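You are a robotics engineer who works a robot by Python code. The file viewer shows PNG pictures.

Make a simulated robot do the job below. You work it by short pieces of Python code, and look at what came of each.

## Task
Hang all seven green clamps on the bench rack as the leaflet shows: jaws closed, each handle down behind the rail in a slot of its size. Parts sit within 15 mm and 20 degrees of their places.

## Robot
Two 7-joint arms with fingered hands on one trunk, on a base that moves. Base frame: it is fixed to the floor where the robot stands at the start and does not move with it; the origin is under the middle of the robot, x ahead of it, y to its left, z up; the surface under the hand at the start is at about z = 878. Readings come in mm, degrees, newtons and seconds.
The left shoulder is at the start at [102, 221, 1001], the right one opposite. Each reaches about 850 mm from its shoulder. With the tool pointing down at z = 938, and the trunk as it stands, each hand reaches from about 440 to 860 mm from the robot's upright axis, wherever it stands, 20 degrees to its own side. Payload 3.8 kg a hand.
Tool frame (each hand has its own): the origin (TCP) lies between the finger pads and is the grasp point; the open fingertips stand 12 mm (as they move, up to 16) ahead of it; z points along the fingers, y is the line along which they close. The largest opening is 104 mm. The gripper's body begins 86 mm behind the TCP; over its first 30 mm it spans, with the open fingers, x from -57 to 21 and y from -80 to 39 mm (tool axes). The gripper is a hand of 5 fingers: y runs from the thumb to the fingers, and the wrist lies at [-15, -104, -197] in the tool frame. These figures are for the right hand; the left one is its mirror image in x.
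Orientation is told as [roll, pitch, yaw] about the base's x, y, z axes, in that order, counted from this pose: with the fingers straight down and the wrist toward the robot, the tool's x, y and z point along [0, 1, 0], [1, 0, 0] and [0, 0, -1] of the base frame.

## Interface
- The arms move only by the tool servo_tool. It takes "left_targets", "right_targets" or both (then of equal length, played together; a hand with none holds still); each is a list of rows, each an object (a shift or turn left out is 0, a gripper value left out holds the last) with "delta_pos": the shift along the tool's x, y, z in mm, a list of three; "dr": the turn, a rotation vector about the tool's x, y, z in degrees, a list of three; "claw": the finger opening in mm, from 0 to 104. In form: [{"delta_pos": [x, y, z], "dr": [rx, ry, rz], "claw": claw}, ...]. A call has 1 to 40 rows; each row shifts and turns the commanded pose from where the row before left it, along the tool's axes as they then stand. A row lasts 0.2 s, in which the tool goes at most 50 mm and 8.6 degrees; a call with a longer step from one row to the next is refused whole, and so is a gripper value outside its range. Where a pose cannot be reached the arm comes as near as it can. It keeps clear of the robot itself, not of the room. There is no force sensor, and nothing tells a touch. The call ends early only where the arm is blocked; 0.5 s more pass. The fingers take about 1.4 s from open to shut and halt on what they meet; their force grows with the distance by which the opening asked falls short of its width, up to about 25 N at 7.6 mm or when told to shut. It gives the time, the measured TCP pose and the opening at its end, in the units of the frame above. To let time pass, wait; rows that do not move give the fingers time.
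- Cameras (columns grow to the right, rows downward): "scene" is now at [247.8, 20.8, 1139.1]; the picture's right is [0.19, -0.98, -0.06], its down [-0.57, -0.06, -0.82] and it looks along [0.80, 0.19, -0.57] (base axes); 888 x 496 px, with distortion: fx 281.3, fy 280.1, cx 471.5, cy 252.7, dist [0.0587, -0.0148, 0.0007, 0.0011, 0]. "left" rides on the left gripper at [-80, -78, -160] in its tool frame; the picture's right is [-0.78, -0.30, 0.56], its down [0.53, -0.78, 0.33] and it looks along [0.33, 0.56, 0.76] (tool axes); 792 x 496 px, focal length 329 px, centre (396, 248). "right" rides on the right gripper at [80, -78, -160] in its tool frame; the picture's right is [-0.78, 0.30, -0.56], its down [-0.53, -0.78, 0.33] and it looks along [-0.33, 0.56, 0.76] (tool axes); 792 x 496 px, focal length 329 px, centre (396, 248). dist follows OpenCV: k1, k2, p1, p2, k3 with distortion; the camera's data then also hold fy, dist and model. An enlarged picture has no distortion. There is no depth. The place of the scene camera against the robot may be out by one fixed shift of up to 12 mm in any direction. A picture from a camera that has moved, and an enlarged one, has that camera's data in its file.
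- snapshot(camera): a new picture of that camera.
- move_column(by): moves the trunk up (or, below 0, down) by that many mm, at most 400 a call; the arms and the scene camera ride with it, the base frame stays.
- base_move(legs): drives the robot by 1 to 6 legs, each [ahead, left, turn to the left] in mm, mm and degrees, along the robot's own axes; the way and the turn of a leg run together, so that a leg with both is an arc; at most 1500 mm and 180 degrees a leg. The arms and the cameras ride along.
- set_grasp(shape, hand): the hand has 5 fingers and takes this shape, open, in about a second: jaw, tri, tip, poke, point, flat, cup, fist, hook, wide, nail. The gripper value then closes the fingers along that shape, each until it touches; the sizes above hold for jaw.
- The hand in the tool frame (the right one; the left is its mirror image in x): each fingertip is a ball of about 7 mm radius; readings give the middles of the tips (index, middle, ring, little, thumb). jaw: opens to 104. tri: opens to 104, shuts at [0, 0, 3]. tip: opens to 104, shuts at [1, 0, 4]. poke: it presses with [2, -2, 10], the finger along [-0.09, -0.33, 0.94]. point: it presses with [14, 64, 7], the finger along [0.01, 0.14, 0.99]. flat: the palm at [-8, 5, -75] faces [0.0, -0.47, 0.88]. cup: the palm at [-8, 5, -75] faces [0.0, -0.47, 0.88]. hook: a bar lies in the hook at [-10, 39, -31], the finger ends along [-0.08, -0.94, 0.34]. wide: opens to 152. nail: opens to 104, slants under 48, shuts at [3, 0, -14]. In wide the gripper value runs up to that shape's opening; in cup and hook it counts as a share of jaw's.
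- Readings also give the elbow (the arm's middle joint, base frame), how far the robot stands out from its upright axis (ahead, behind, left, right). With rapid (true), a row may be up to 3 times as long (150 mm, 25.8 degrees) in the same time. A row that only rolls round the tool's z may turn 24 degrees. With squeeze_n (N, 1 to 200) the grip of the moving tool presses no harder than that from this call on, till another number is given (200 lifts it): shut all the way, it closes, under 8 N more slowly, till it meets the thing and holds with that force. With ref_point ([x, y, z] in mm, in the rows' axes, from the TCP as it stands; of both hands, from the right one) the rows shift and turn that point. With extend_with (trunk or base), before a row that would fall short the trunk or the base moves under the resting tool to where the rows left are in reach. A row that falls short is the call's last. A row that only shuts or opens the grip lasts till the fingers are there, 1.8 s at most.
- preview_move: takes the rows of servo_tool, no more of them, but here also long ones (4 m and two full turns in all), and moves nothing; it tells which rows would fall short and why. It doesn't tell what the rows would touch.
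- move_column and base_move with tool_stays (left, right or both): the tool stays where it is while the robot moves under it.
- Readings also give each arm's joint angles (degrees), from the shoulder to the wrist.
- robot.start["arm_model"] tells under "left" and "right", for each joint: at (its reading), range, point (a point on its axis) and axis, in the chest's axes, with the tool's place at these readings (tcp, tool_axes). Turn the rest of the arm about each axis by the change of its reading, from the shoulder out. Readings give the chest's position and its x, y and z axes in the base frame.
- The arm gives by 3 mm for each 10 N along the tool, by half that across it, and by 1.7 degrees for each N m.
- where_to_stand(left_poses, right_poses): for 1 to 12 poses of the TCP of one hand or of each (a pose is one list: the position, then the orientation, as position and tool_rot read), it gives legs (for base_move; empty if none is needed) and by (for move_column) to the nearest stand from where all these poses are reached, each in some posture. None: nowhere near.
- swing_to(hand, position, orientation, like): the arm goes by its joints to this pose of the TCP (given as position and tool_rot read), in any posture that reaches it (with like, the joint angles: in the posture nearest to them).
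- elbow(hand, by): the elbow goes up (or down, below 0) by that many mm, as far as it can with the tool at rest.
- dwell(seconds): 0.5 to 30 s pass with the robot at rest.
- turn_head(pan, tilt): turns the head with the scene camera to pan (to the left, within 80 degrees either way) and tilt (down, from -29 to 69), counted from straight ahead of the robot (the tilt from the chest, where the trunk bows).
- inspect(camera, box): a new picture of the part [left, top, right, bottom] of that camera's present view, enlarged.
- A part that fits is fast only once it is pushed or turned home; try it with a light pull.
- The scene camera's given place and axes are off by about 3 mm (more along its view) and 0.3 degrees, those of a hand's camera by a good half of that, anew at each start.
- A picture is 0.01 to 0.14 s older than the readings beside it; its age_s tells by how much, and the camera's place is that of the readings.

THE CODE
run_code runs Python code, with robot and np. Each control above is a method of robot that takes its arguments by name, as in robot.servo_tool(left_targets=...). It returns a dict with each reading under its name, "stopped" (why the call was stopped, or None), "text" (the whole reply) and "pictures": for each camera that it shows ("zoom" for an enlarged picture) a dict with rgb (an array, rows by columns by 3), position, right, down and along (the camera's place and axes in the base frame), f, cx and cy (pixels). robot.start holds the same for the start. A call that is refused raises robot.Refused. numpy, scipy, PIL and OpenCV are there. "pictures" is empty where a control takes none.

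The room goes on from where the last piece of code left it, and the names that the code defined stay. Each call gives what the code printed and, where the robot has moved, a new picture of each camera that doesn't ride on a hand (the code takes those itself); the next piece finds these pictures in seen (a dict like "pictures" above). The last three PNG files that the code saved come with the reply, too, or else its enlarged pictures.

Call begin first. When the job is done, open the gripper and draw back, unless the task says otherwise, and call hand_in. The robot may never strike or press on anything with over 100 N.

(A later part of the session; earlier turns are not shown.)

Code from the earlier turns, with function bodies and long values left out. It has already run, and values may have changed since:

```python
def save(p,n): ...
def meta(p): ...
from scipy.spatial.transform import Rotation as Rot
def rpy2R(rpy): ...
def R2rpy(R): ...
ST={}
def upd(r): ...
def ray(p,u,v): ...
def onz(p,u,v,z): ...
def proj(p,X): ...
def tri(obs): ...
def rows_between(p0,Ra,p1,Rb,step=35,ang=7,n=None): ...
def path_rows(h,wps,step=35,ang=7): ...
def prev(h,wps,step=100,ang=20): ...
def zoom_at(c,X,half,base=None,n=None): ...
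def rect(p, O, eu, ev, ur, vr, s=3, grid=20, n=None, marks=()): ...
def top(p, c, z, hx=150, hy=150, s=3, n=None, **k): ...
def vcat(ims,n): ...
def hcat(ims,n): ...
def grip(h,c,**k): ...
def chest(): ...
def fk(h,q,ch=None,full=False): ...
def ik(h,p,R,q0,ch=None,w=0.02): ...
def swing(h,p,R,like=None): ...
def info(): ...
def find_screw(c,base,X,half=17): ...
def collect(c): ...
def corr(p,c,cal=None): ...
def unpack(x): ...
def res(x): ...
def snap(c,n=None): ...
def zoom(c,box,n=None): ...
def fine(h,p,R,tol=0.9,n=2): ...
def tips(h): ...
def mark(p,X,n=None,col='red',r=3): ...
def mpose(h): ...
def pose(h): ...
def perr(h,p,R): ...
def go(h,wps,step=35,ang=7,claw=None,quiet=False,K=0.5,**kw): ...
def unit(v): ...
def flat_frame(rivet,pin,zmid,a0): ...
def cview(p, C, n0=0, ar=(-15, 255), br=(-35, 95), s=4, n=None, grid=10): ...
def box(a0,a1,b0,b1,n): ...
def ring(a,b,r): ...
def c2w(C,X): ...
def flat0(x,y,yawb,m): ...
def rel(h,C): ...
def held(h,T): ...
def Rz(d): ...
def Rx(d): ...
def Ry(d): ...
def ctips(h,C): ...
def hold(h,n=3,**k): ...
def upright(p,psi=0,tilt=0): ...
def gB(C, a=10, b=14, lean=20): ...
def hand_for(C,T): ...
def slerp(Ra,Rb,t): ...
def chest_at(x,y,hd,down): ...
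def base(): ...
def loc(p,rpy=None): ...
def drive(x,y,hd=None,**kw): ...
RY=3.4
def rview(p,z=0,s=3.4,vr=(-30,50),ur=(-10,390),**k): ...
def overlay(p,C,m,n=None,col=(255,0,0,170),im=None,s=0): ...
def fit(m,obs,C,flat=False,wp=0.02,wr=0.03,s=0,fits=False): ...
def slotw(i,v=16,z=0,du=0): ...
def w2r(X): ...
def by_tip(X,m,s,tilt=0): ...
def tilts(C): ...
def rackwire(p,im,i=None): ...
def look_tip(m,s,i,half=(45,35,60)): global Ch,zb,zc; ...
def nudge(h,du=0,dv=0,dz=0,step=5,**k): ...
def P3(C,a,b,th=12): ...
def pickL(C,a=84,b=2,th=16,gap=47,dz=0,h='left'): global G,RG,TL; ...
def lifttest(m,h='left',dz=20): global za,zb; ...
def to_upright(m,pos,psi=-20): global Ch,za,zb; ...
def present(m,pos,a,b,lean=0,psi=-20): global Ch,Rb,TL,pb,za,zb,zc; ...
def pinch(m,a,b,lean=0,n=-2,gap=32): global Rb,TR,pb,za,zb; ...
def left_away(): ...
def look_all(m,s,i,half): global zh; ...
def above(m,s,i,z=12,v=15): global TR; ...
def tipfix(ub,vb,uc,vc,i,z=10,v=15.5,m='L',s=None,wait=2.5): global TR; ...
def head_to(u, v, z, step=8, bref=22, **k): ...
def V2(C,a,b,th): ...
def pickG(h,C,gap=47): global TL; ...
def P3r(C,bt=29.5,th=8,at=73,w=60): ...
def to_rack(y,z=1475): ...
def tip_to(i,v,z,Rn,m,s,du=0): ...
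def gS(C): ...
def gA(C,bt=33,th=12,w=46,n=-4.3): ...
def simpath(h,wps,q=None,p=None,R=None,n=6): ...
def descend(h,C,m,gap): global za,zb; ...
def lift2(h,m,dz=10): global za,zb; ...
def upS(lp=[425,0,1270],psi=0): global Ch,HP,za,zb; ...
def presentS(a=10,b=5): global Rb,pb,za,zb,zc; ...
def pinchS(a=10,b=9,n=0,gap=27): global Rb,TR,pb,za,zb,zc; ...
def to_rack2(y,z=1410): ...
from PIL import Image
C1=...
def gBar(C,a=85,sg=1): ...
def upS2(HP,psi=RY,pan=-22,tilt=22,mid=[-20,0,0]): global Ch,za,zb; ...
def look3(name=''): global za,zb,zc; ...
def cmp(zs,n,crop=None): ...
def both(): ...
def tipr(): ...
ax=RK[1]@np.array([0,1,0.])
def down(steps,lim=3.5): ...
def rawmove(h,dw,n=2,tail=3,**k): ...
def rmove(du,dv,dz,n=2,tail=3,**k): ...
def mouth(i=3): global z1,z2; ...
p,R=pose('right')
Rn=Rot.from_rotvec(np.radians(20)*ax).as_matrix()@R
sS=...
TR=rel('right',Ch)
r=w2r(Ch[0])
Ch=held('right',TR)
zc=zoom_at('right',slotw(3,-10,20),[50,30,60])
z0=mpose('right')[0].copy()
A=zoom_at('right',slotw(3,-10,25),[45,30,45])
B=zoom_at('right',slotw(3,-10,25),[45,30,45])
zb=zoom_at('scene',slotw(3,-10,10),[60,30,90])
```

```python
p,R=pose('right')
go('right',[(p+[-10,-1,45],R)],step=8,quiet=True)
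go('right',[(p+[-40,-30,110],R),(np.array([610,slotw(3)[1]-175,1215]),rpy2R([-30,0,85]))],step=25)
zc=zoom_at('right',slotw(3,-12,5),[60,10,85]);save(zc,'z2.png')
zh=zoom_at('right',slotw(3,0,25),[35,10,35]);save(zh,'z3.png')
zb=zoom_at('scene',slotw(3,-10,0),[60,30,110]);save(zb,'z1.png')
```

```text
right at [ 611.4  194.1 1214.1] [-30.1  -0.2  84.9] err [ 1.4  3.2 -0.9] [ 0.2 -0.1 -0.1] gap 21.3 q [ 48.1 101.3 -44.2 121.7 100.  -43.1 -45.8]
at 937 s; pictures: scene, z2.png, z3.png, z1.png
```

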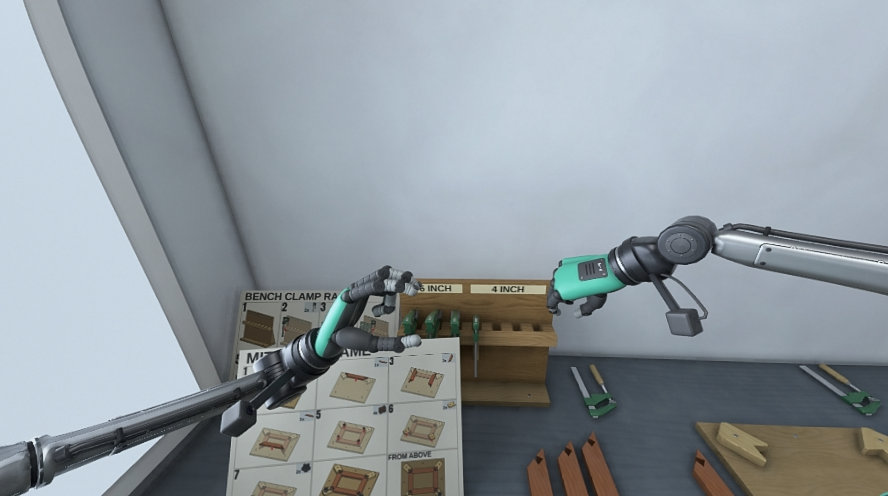

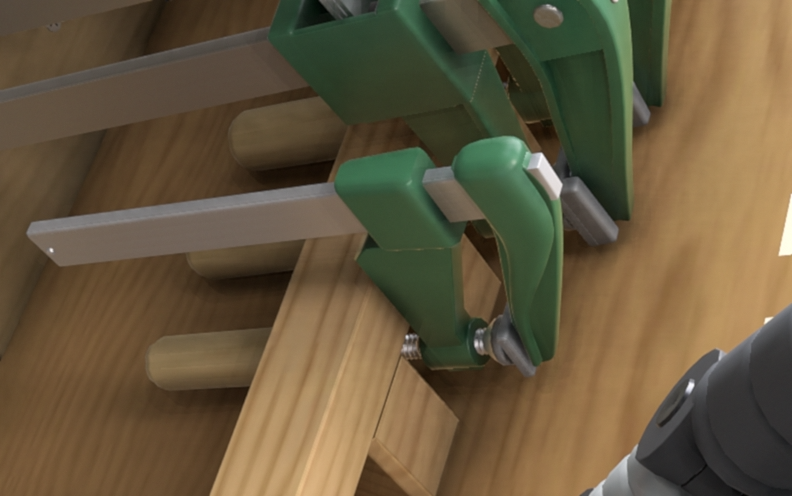

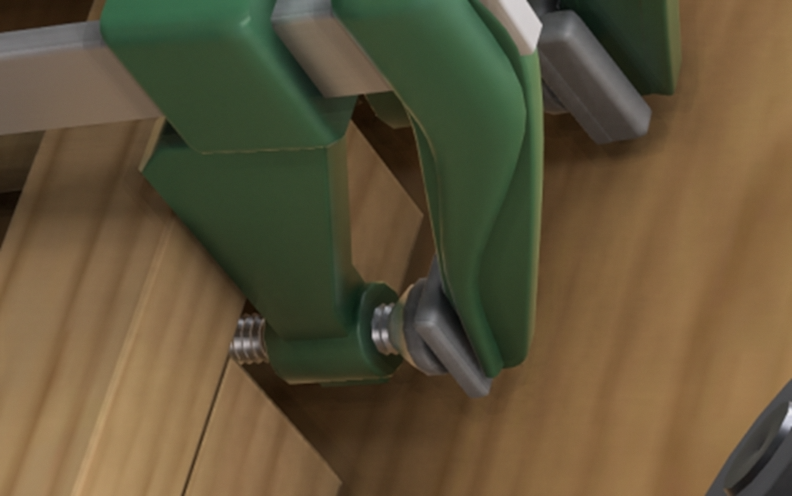

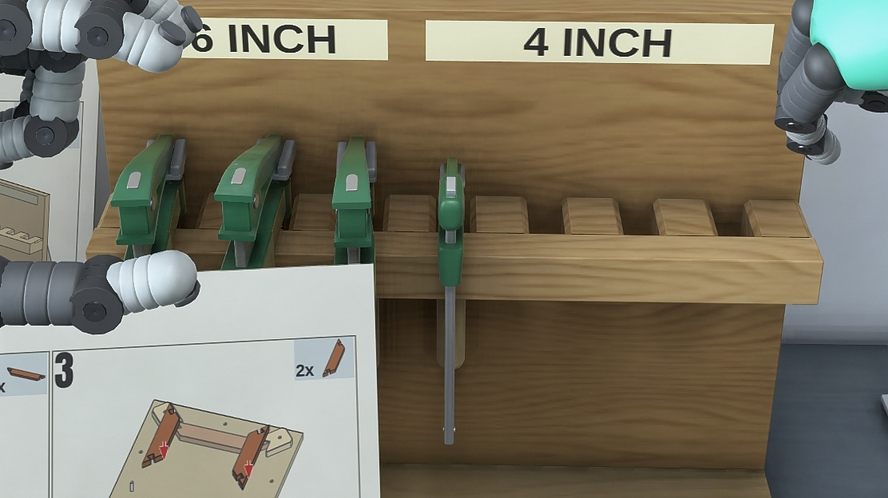

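```python
Cs=fit('S',[(zb,'top',451,184),(zb,'bem',449,443),(zb,'bolm',450,286),(zb,'tip',451,363),(zc,'top',545,175),(zc,'pin2',51,250),(zc,'tip',161,363),(zc,'bolm',337,175)],upright(slotw(3,-41,63),RY),wp=.005,wr=.005)
print(w2r(Cs[0]),tilts(Cs),w2r(c2w(Cs,[165,57,0])))
go('right',[(np.array([540,150,1340.]),rpy2R([0,0,85]))],quiet=True)
upd(robot.set_grasp(shape='tri',hand='right'));grip('right',28)
drive(50,272,27)
C=C1;G,RG=gA(C);print(G,R2rpy(RG))
p,R=pose('left')
wp=[(np.array([400,500,1150.]),slerp(R,RG,.5)),(G+[0,0,90],RG)]
TLn=(RG.T@(C[0]-G),RG.T@C[1]);HP=np.array([480,285,1325.]);up=hand_for(upright(HP,RY),TLn)
simpath('left',wp+[(G,RG),(G+[0,0,60],RG),((G+up[0])/2+[-20,0,0],slerp(RG,up[1],.5)),up]);info()
```

```text
fit resid [0.5 1.2 0.3 1.1 1.  1.  0.7 0.9] change [-7.7 -0.9  2.3  0.4 -1.2 -0.5  0. ]
[187.8 -48.7  65.3] [0.5 0.3 1.2] [187.5  11.9 -98.4]
right at [ 534.9  148.5 1340.9] [ 0.   0.  85.3] err [-5.1 -1.5  0.9] [0.  0.  0.3] gap 21.3 q [ 56.2  91.6 -24.9 104.1 123.8 -90.9 -36.5]
right gap 26.2 [[9.7, 21.0, 3.8], [-8.9, 20.9, 3.7], [-25.2, -7.3, -55.1], [-35.6, -8.3, -62.2], [0.1, -21.7, 3.0]]
base [50.5, 272.3, 26.4] [559.0, 368.0, 393.0, 572.0]
[359.8 577.4 872.6] [  0.    0.  -82.9]
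[ 100.    39.2 -128.4   80.7   14.7   72.5   67.9] 0.0 elbow [ 104.7  728.5 1372.6]
[ 103.5   33.5 -144.    87.7  -18.1   43.9   71.9] 0.0 elbow [ 123.3  715.9 1384.6]
[  87.7   29.  -140.4   74.3  -16.7   42.3   64.6] 0.0 elbow [ 143.3  701.7 1315.5]
[  98.4   32.3 -143.    83.9  -17.8   42.9   69.5] 0.0 elbow [ 131.   712.9 1362.8]
[  85.5   31.9 -119.    76.3    9.6   64.7   65.7] 0.0 elbow [ 136.7  706.4 1313.7]
[ 73.8   9.3 -94.9  62.2  37.7  68.4  67.1] 0.0 elbow [ 206.4  613.4 1264.5]
robot x, y, heading [50.5, 272.3, 26.4]
trunk travel left (down, up) [-420.0, 37.0]
chest position [27.2, 256.5, 1349.7]
chest axes [[0.8945, 0.447, -0.0045], [-0.447, 0.8945, 0.0005], [0.0042, 0.0015, 1.0]]
stands out [559.0, 368.0, 393.0, 572.0]
left_position [474.4, 387.0, 1286.0]
left_tool_rot [-89.3, -77.9, 2.9]
left_joint angles [82.3, 24.7, -107.1, 73.7, 46.4, 76.7, 65.3]
left_elbow [164.6, 681.4, 1300.0]
right_position [530.7, 96.3, 1339.6]
right_tool_rot [0.1, 0.0, 85.3]
right_joint angles [56.2, 91.5, -24.8, 104.0, 123.7, -91.1, -36.4]
right_elbow [309.2, -177.7, 1371.1]
at 944 s; pictures: scene
```

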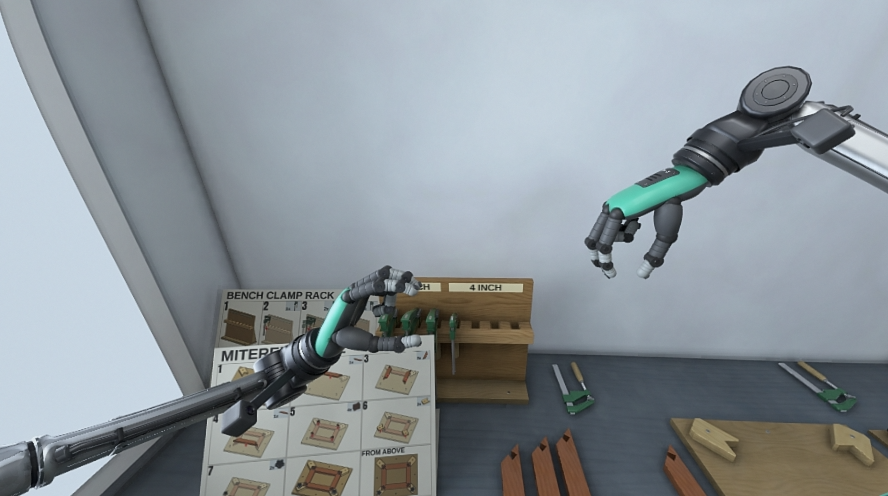

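```python
upd(robot.turn_head(pan=5,tilt=55))
z=zoom_at('scene',c2w(C1,[80,30,0]),[70,70,10]);overlay(z,C1,'S','z3.png')
go('left',wp,claw=60)
za=zoom_at('left',c2w(C1,[70,30,0]),[60,80,10]);overlay(za,C1,'S','z1.png')
```

```text
left at [358.9 576.1 962.3] [  0.1  -0.1 -83.1] err [-0.9 -1.3 -0.3] [-0.1 -0.1 -0.2] gap 60.0 q [  94.    41.2 -127.8   87.8  -37.8   48.4   84. ]
at 949 s; pictures: scene, z3.png, z1.png
```

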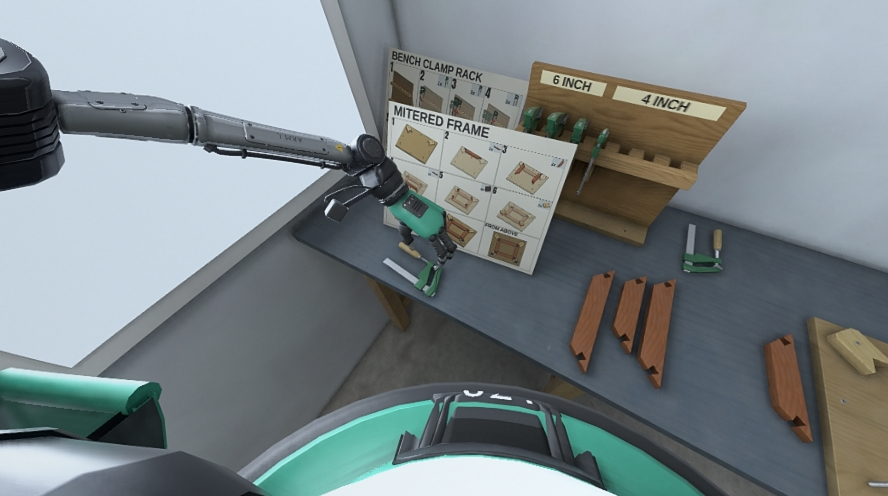

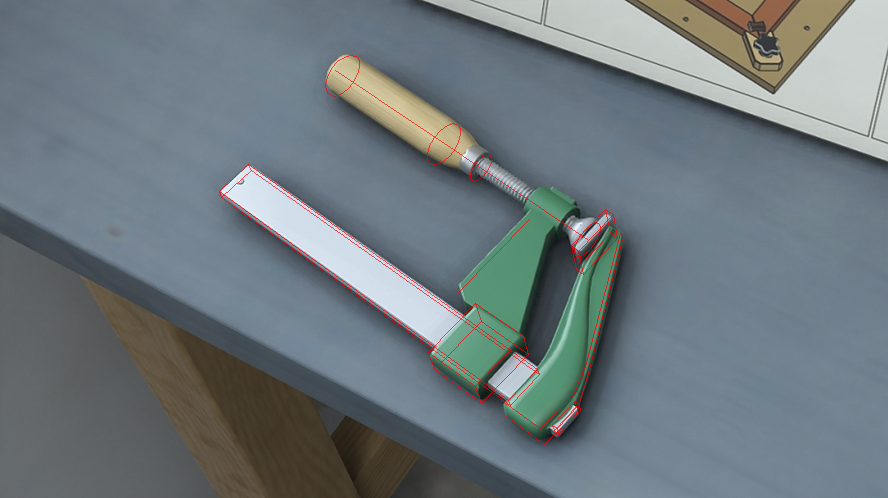

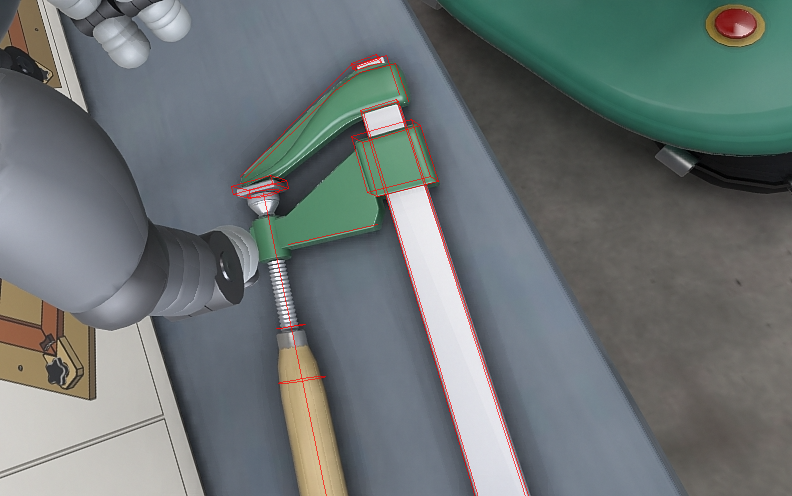

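```python
G,RG=gA(C,bt=33.5)
descend('left',C,'S',60)
ct=ctips('left',C)
if abs(ct[4][2])<2.5 and abs(ct[0][2])<2.5:
    grip('left',0);hold('left',5);TL=rel('left',C);print(ST['left_finger_gap'],ctips('left',C)[[0,1,4]])
    lift2('left','S')
```

```text
left fine [360.3 577.2 893.2] [  0.1  -0.1 -82.7] err [ 0.  -0.1  0.6] [-0.1 -0.1  0.2] q [  83.    36.9 -125.8   77.9  -36.6   45.9   77.4]
at bottom [-0.8 -0.2 -0.2] [[ 3.1 36.6 -0. ]
 [ 6.2 54.4 -0.4]
 [77.3 30.2 -1. ]]
left gap 43.7 [[-9.7, 28.3, 4.5], [8.4, 22.8, 3.7], [25.0, -6.5, -56.0], [37.0, -8.0, -61.4], [-0.1, -36.1, 2.7]]
38.0 [[13.4 35.2 -0. ]
 [21.8 51.6 -1.9]
 [71.3 31.5 -1.2]]
left at [359.9 577.8 879.5] [ -0.2   0.  -82.8] err [-0.4  0.5 -3.1] [-0.   0.2  0.1] gap 36.0 q [  81.1   35.8 -125.3   75.8  -36.5   45.9   76.3]
[[-8.2, 24.7, 5.2], [7.9, 20.4, 3.6], [25.6, -3.2, -65.7], [36.6, -5.2, -70.5], [0.2, -31.6, 3.0]]
at 958 s; pictures: scene, z1.png, z2.png
```

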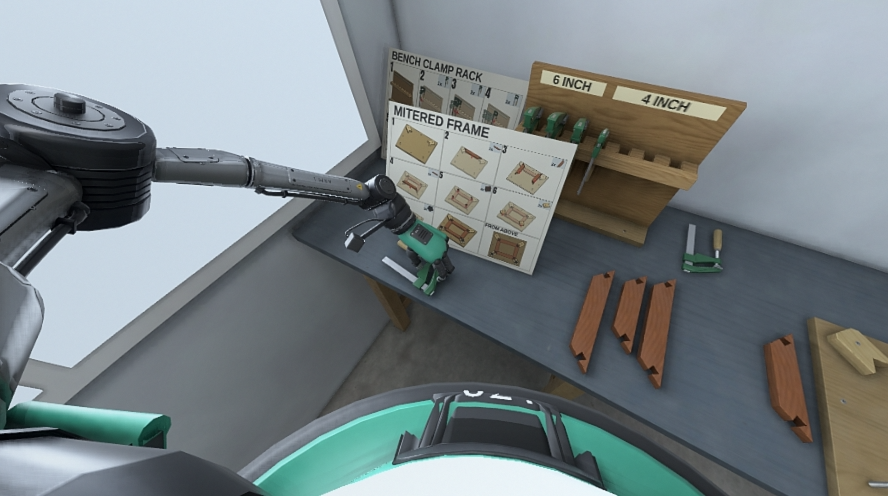

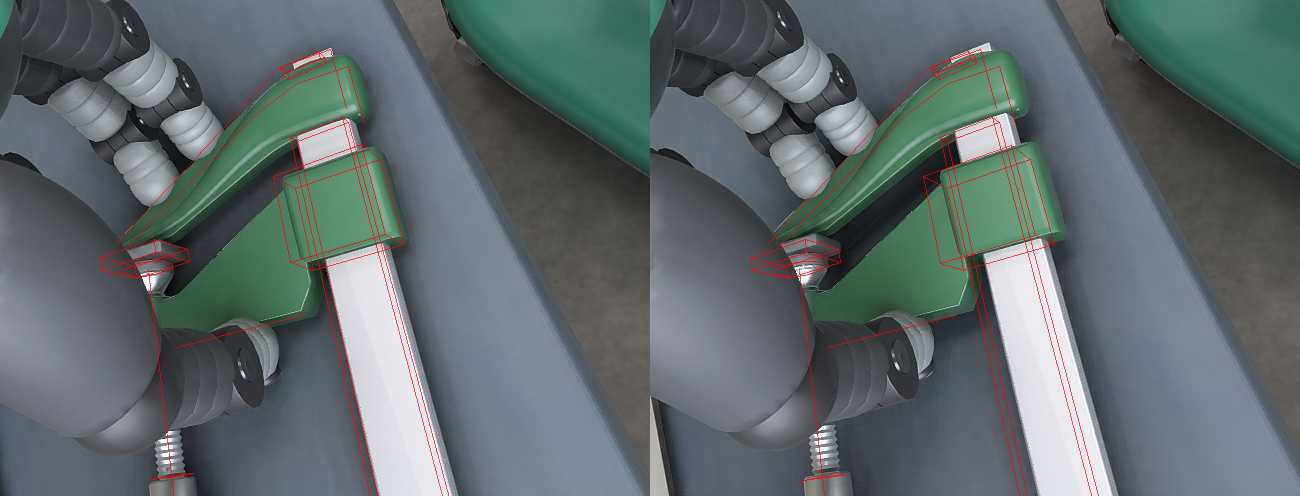

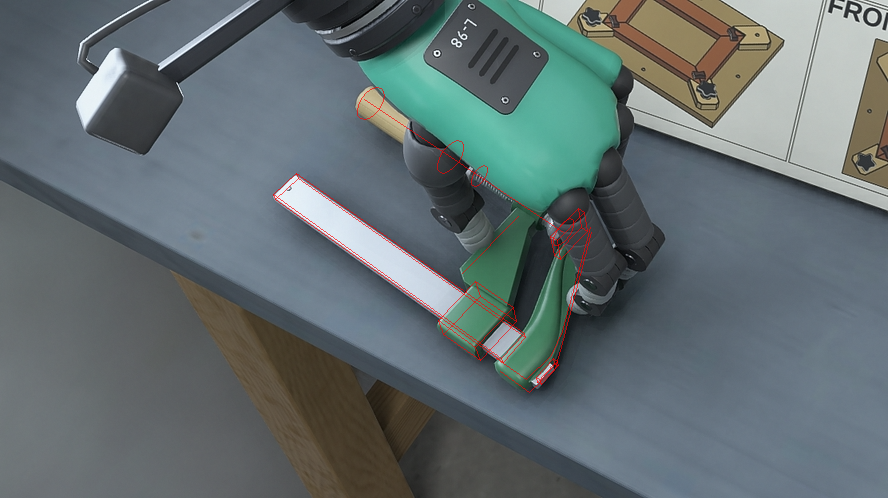

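```python
HP=np.array([480,280,1325.]);upS2(HP,mid=[-10,0,0])
```

```text
left at [ 516.1  285.1 1284.6] [-89.1 -78.    2.4] err [-1.3 -0.8 -0.2] [ 0.2 -0.  -0. ] gap 34.4 q [ 64.4   8.2 -79.5  62.5  19.7  63.6  74.4]
34.4 [[-8.2, 24.7, 5.2], [8.3, 20.0, 3.9], [25.6, -3.2, -65.7], [36.6, -5.2, -70.5], [-0.1, -30.5, 3.3]] [193.7, 602.3, 1226.4]
at 965 s; pictures: scene, z1.png, z2.png
```

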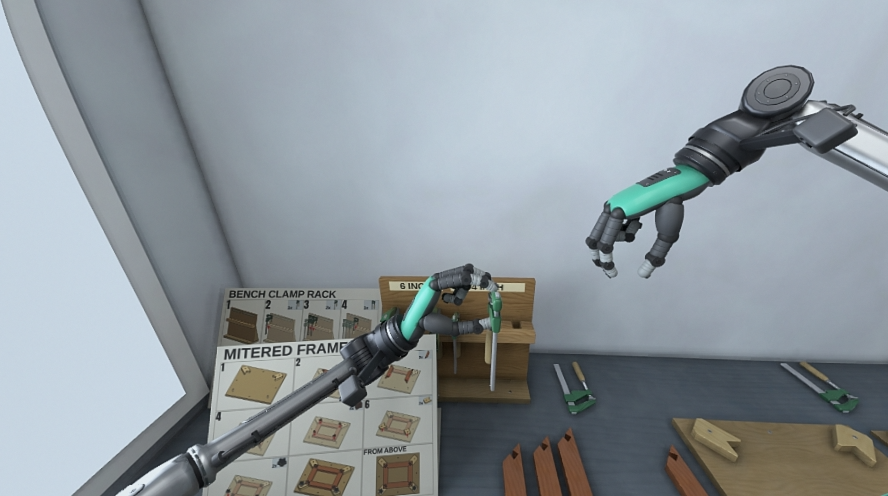

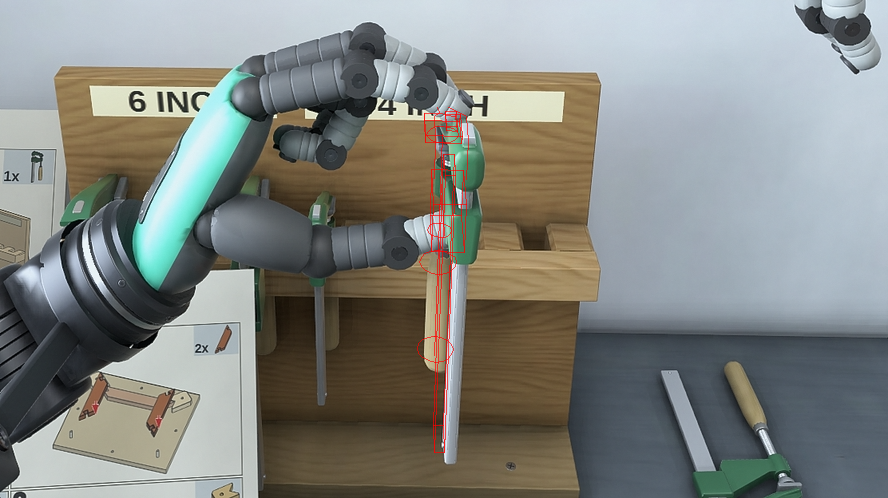

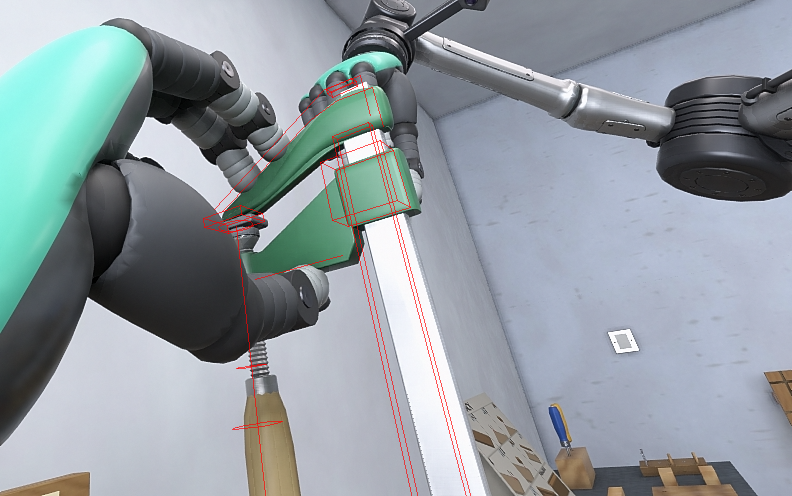

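```python
Ch=fit('S',[(zb,'top',469,129),(zb,'bem',450,462),(zb,'bolm',465,263),(zb,'tip',436,367),(za,'bto',365,82),(za,'bil',350,225),(za,'biu',338,169),(za,'bol',410,210),(za,'bou',395,149),(za,'fer',261,387)],Ch)
TL=rel('left',Ch);print(tilts(Ch),ctips('left',Ch)[[0,1,4]])
def look3(name=''):
    global za,zb,zc
    t=tips('right')[[0,1,4]]
    zb=zoom_at('scene',c2w(Ch,[15,10,0]),[30,25,45]);overlay(zb,Ch,'S','z1.png',im=mark(zb,t))
    zc=zoom_at('right',c2w(Ch,[25,15,0]),[35,20,45]);overlay(zc,Ch,'S','z2.png',im=mark(zc,t))
    za=zoom_at('left',c2w(Ch,[15,15,0]),[35,10,35]);overlay(za,Ch,'S','z3.png',im=mark(za,t))
pb,Rb=gB(Ch,12,10.5,0);pb=pb-1.5*Ch[1][:,2];print(pb,R2rpy(Rb))
go('right',[(pb+[0,-50,85],Rb),(pb-Rb[:,2]*45,Rb)],claw=25)
go('right',[(pb-Rb[:,2]*20,Rb)],step=12,quiet=True);go('right',[(pb,Rb)],step=7,quiet=True);fine('right',pb,Rb,tol=1.3,n=1)
print(ctips('right',Ch)[[0,1,4]]);look3()
```

```text
fit resid [0.9 1.  0.5 1.1 1.7 0.3 1.  1.5 0.6 1.1] change [-2.  -5.9 -2.3  0.6  0.6  3.9  0. ]
[-3.8  0.9 -0.5] [[11.4 38.  -2.4]
 [19.3 53.3 -2.5]
 [66.7 34.7 -3.9]]
[ 487.   275.8 1310.1] [ 0.5 -0.9 97.2]
right at [ 486.8  276.4 1356.2] [ 0.4 -1.  97. ] err [-0.7  1.2  1.1] [ 0.1 -0.1 -0.2] gap 25.4 q [ 72.9  54.6 -32.4 106.7 106.5 -98.4 -15.8]
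right fine [ 486.6  275.6 1308.4] [ 0.6 -0.9 97.4] err [-0.4 -0.2 -1.7] [-0.   0.1  0.2] q [ 64.4  58.6 -31.6 111.6 105.3 -92.8 -19.1]
[[ 16.9   1.5 -21. ]
 [ 17.7  19.3 -22.1]
 [ 16.2  10.7  19.7]]
at 970 s; pictures: scene, z1.png, z2.png, z3.png
```

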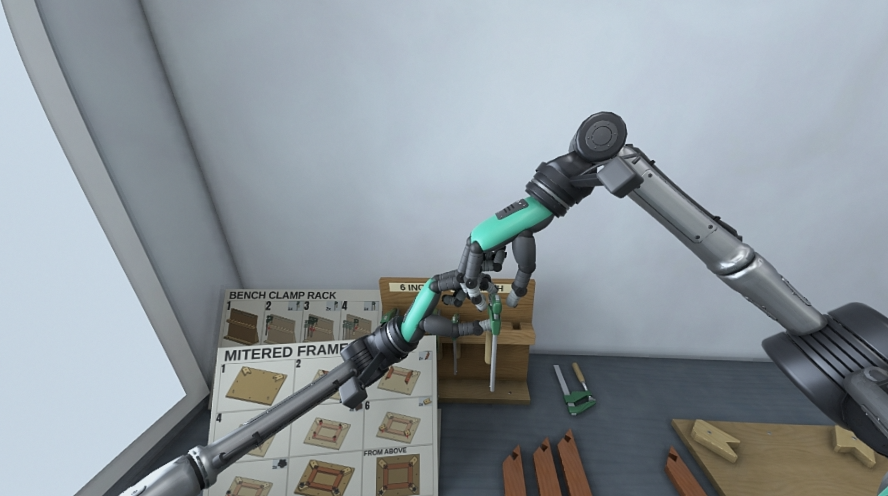

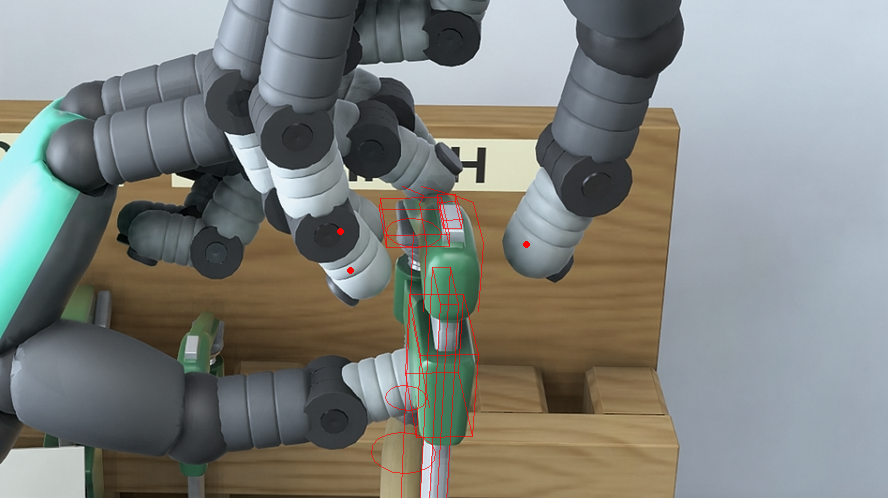

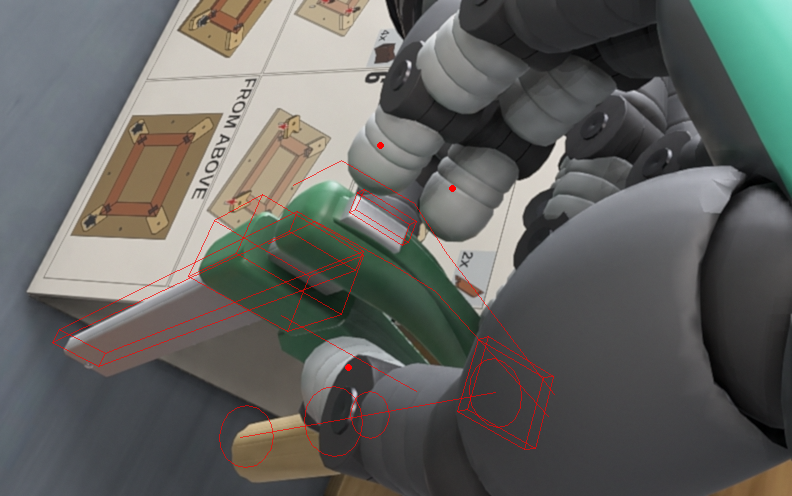

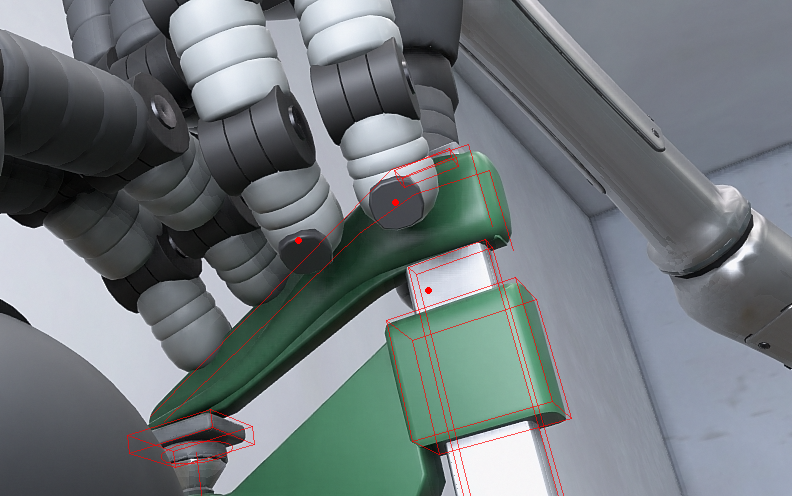

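```python
rmove(0,0,2.3);print(ctips('right',Ch)[[0,1,4]])
grip('right',0,squeeze_n=10);hold('right',5);print(ST['right_finger_gap'],ST['right_fingertips'],ctips('right',Ch)[[0,1,4]])
TR=rel('right',Ch);look3()
```

```text
[[ 13.6   1.2 -21. ]
 [ 14.5  19.  -22.2]
 [ 13.   10.6  19.6]]
right gap 7.1 [[9.8, 11.0, 4.3], [-7.9, 10.5, 4.3], [-24.8, -7.6, -57.4], [-36.0, -8.5, -63.0], [1.2, -11.7, 2.0]]
5.3 [[9.8, 11.0, 4.3], [-7.9, 10.5, 4.3], [-25.1, -5.0, -64.9], [-36.8, -5.8, -69.8], [1.2, -11.7, 2.0]] [[ 13.8   0.3 -12.4]
 [ 13.9  18.  -12. ]
 [ 11.5   9.   10.3]]
at 973 s; pictures: scene, z1.png, z2.png, z3.png
```

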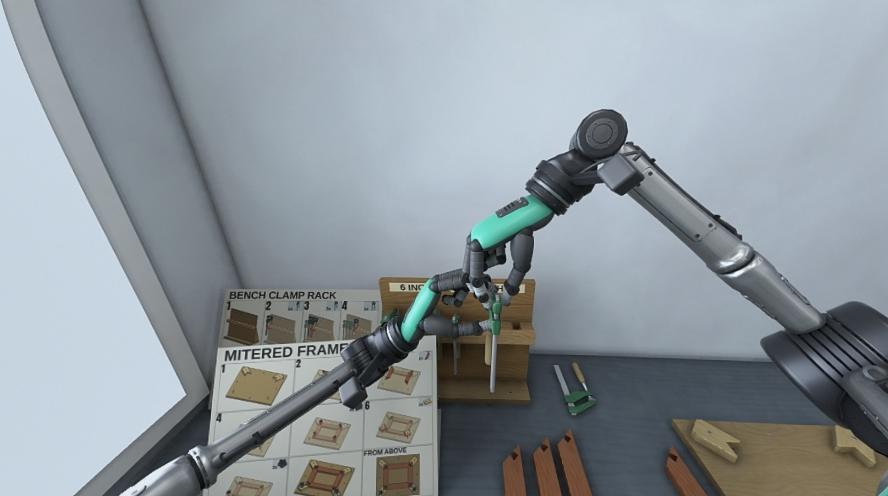

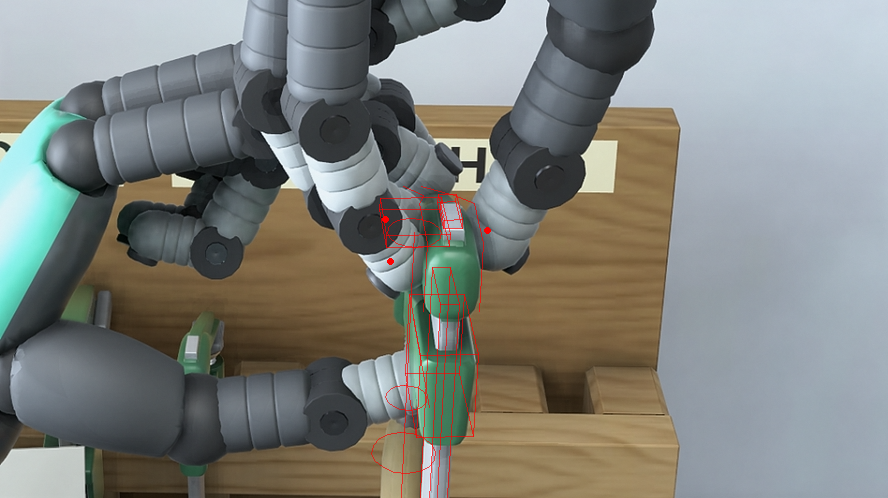

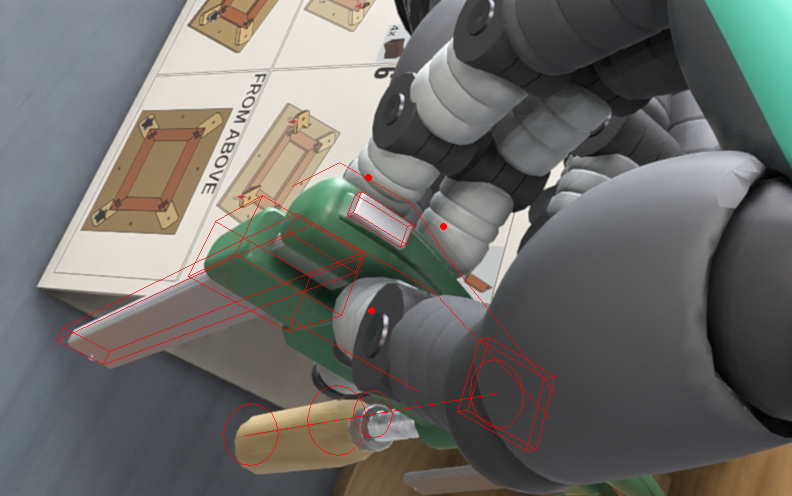

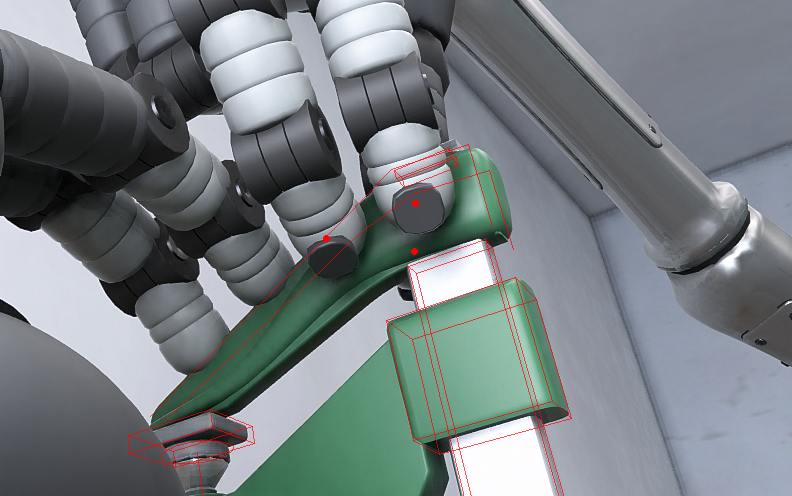

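```python
A0=both()
grip('left',48);hold('left',3);grip('left',60);hold('left',3)
A1=both();upd(robot.dwell(seconds=3));A2=both()
print(ST['right_finger_gap'],ST['right_fingertips'])
cmp([A0[0],A1[0],A2[0]],'z1.png',(270,0,620,496));cmp([A0[1],A1[1],A2[1]],'z2.png',(230,0,730,496))
za=zoom_at('left',c2w(Ch,[35,20,0]),[40,10,55]);overlay(za,Ch,'S','z3.png')
```

```text
left gap 50.2 [[-9.3, 31.0, 4.3], [9.3, 31.4, 3.3], [24.6, -5.8, -59.7], [36.2, -8.6, -65.4], [0.0, -34.9, 2.3]]
left gap 58.7 [[-9.3, 36.6, 3.9], [8.6, 37.0, 3.6], [25.1, -7.0, -55.0], [35.4, -7.6, -61.8], [0.1, -38.8, 2.9]]
5.7 [[7.9, 11.4, 3.7], [-8.7, 10.7, 4.0], [-25.2, -3.8, -65.4], [-37.4, -5.5, -71.6], [-0.3, -11.5, 2.5]]
at 980 s; pictures: scene, z1.png, z2.png, z3.png
```

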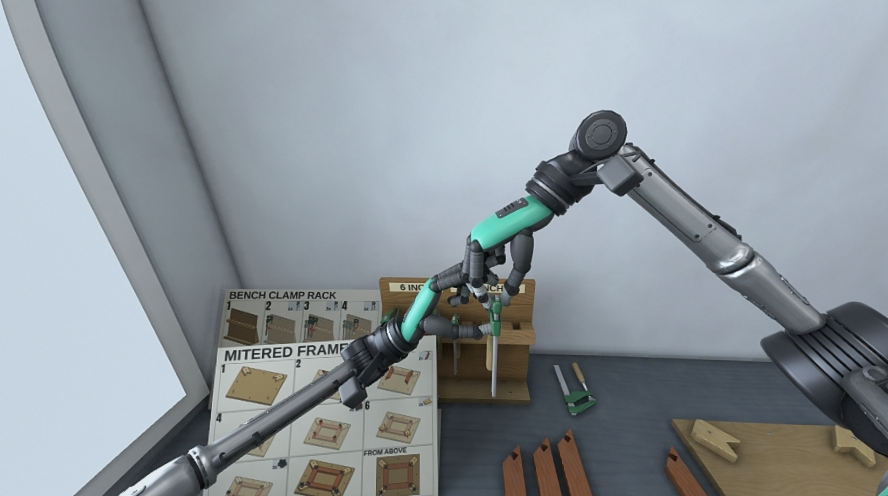

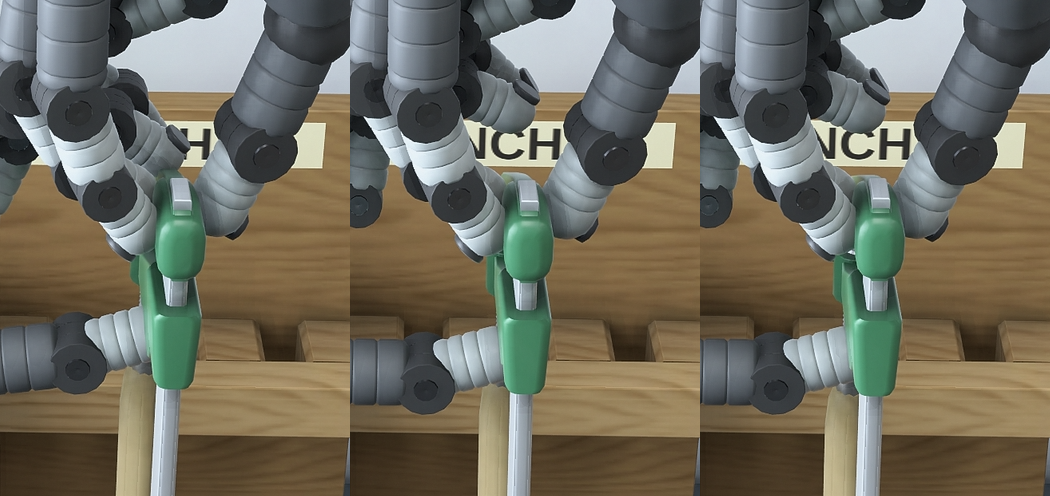

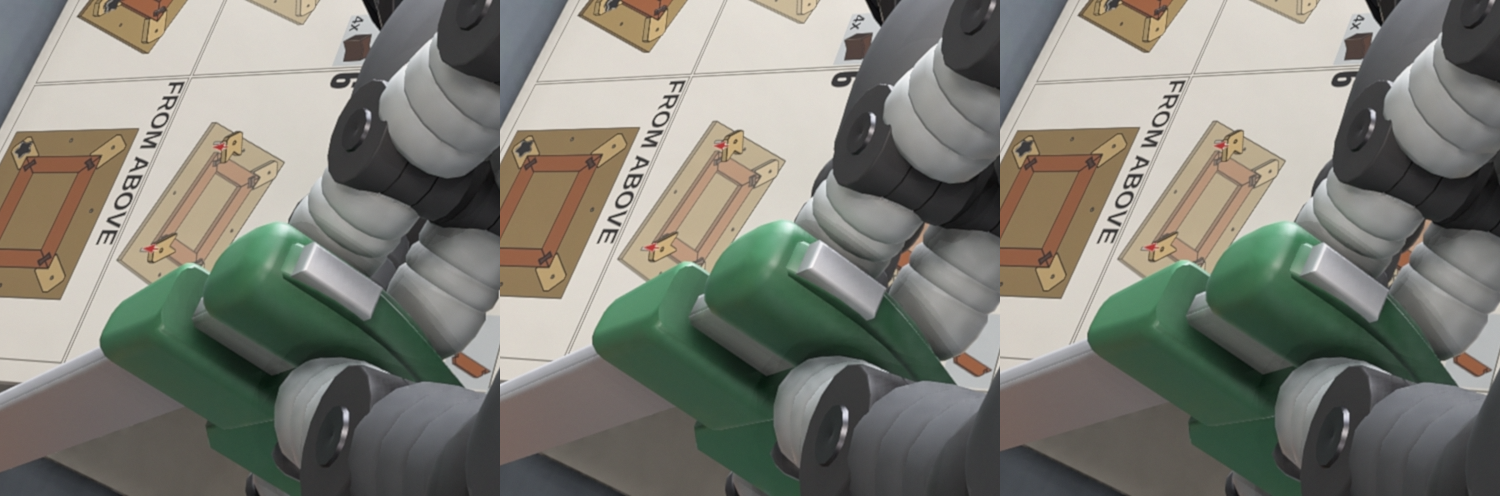

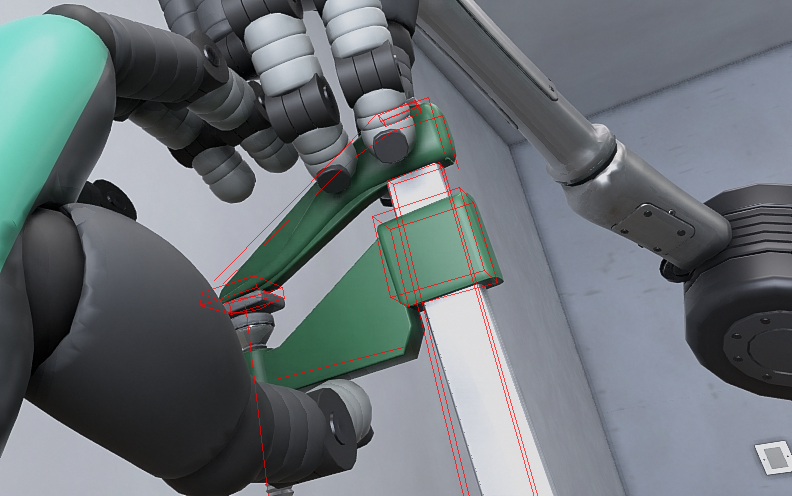

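```python
def left_off():
    global za,zb,zc,Ch
    p,R=pose('left')
    go('left',[(p-R[:,2]*20+[2,0,-4],R)],step=5,quiet=True)
    go('left',[(p-R[:,2]*130+[-20,0,0],R)],step=25)
    hold('right',4);print(ST['right_finger_gap'],ST['right_fingertips'])
    Ch=held('right',TR)
    zb=zoom_at('scene',c2w(Ch,[80,30,0]),[45,25,100]);overlay(zb,Ch,'S','z1.png')
    zc=zoom_at('right',c2w(Ch,[80,30,0]),[45,25,100]);overlay(zc,Ch,'S','z2.png')
    za=zoom_at('left',c2w(Ch,[80,30,0]),[55,10,100]);overlay(za,Ch,'S','z3.png')
left_off()
```

```text
left at [ 489.8  417.4 1282.6] [-88.9 -78.    2.1] err [ 0.5  2.1 -2.3] [ 0.1 -0.  -0.1] gap 58.7 q [ 65.8  23.7 -79.7  65.2  20.9  74.5  81. ]
5.7 [[7.9, 11.4, 3.7], [-8.9, 11.3, 3.6], [-25.2, -3.8, -65.4], [-37.4, -5.5, -71.6], [-0.3, -11.5, 2.5]]
at 985 s; pictures: scene, z1.png, z2.png, z3.png
```

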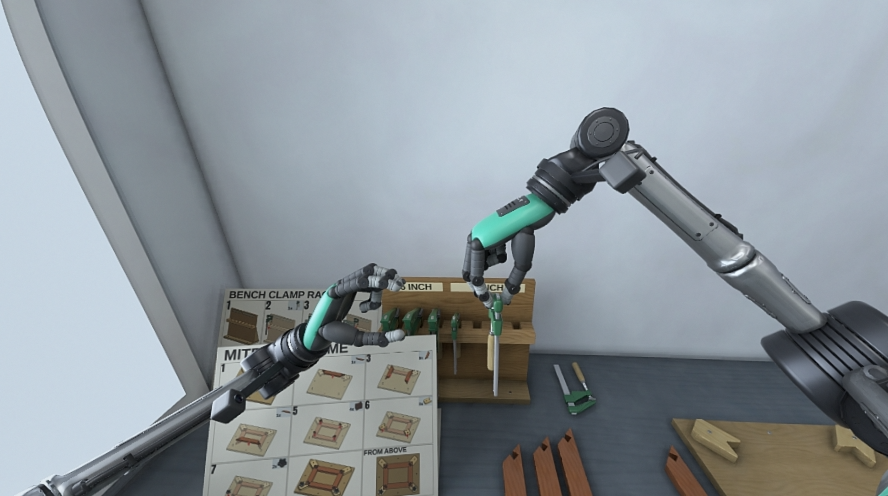

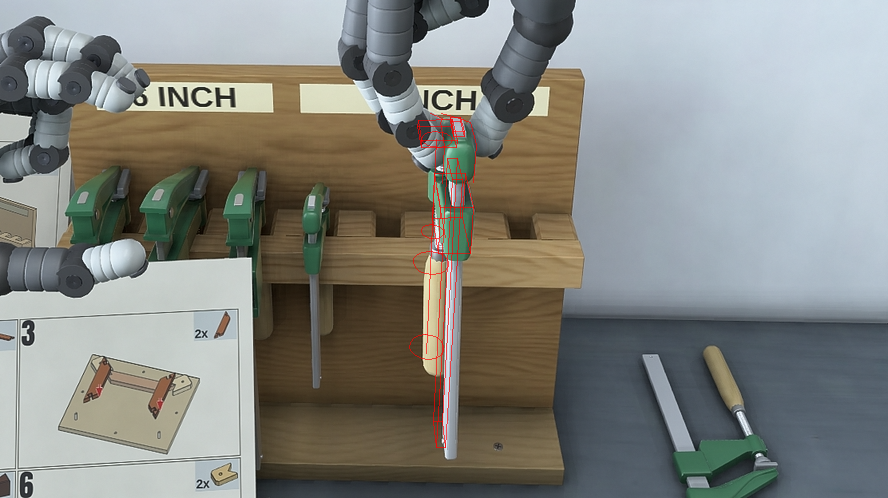

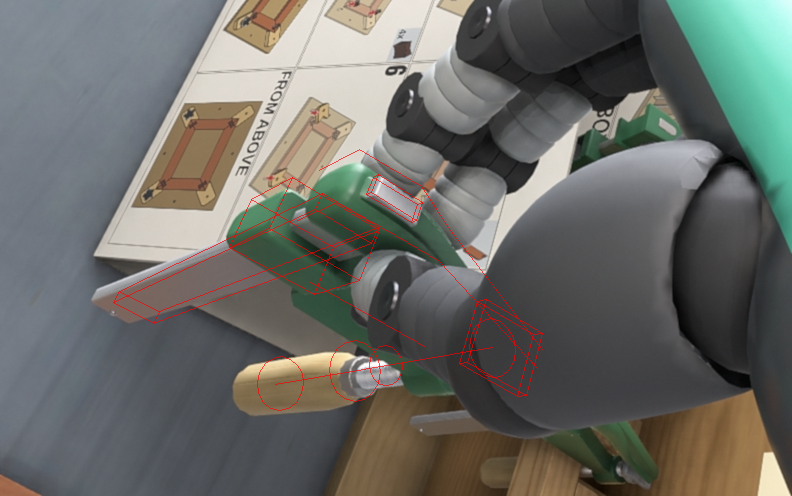

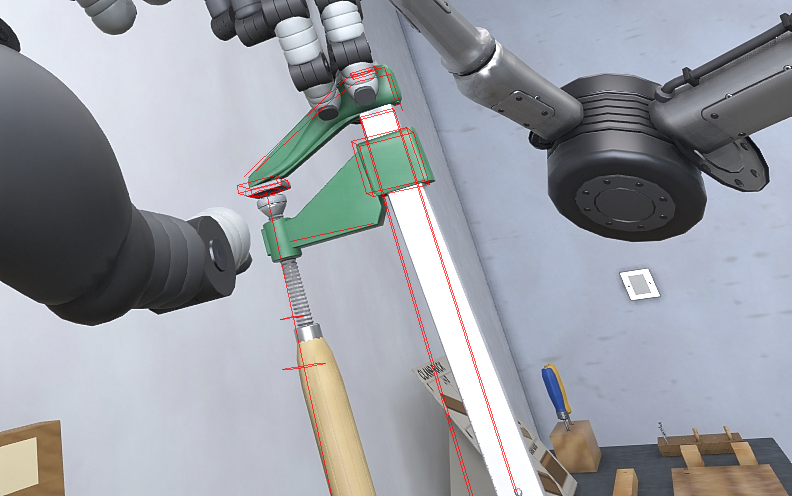

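```python
Ch,sS=fit('S',[(zb,'top',459,127),(zb,'bem',451,458),(zb,'bolm',457,259),(zb,'tip',433,371),(zb,'fer',437,256),(zc,'top',394,200),(zc,'tip',252,391),(zc,'fer',352,378),(zc,'pin2',112,313),(za,'fer',310,334),(za,'bol',424,181),(za,'bil',374,193),(za,'pin',518,492)],Ch,fits=True,wp=.01,wr=.01)
TR=rel('right',Ch);print(sS,tilts(Ch),ctips('right',Ch)[[0,1,4]])
I=4
def carry(I,v=-4,z=20,tilt=0.5):
    p,R=pose('right');t1=hand_for(by_tip(slotw(I,v,z,0.8),'S',sS,tilt),TR);print(t1[0],R2rpy(t1[1]))
    go('right',[(p+[12,0,0],R)],step=4,quiet=True)
    go('right',[((p+t1[0])/2+[0,-8,18],t1[1]),(t1[0]+[-12,0,8],t1[1])],step=12,quiet=True)
    go('right',[t1],step=4)
    upd(robot.dwell(seconds=1.0));print(ST['right_finger_gap'],ST['right_fingertips'])
    look_tip('S',sS,I,(55,35,110))
carry(I)
```

```text
fit resid [1.  1.2 1.2 1.9 2.7 0.6 1.8 2.2 0.3 0.7 2.2 1.6 1.6] change [ 0.1 -0.5  0.  -1.2  2.5 -1.1  1.7]
1.730371049068473 [-2.7 -0.1 -3.3] [[ 12.9   2.5 -13.6]
 [ 12.1  19.3 -13.9]
 [ 11.7  11.2   9.1]]
[ 676.8  313.9 1251.8] [-3.1 -0.9 94.7]
right at [ 677.   314.  1250.3] [-3.2 -0.8 94.9] err [ 0.2  0.1 -1.5] [-0.  -0.1  0.2] gap 6.3 q [ 75.5  39.3 -43.2  65.7  89.3 -90.7 -47.7]
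6.3 [[7.9, 11.4, 3.7], [-8.8, 11.3, 4.4], [-25.2, -3.8, -65.4], [-37.4, -5.5, -71.6], [-0.3, -11.5, 2.5]]
Traceback (most recent call last):
  File "code185", line 11, in <module>
    carry(I)
    ~~~~~^^^
  File "code185", line 10, in carry
    look_tip('S',sS,I,(55,35,110))
    ~~~~~~~~^^^^^^^^^^^^^^^^^^^^^^
  File "code49", line 13, in look_tip
    zb=zoom_at('scene',X,list(half));rackwire(zb,overlay(zb,Ch,m,s=s),i).save('z1.png')
                                                 ~~~~~~~^^^^^^^^^^^^^
  File "code47", line 18, in overlay
    im=im or I.fromarray(p['rgb']);d=ImageDraw.Draw(im,'RGBA')
             ^^^^^^^^^^^
AttributeError: 'int' object has no attribute 'fromarray'
at 993 s; pictures: scene, 1451_zoom.png
```

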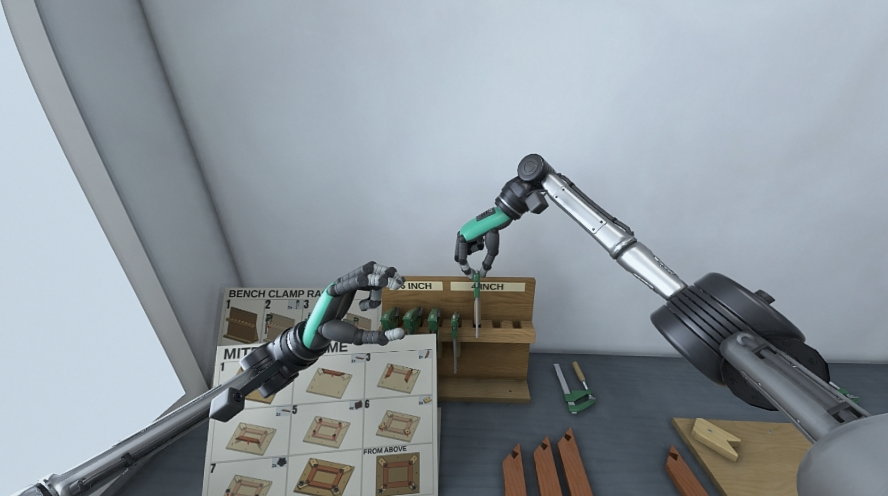

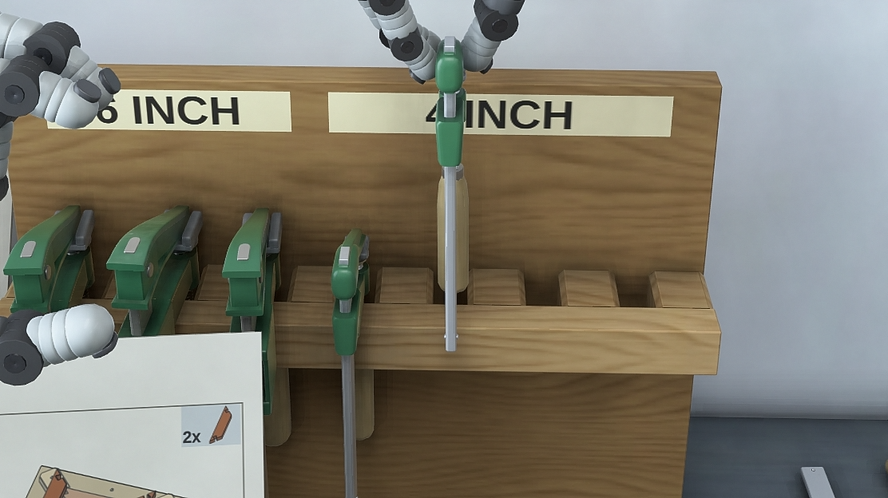

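```python
I=Image;PK=4
look_tip('S',sS,PK,(55,35,110))
```

```text
model tip [238.4  -3.2  18.6]
at 993 s; pictures: z1.png, z2.png
```

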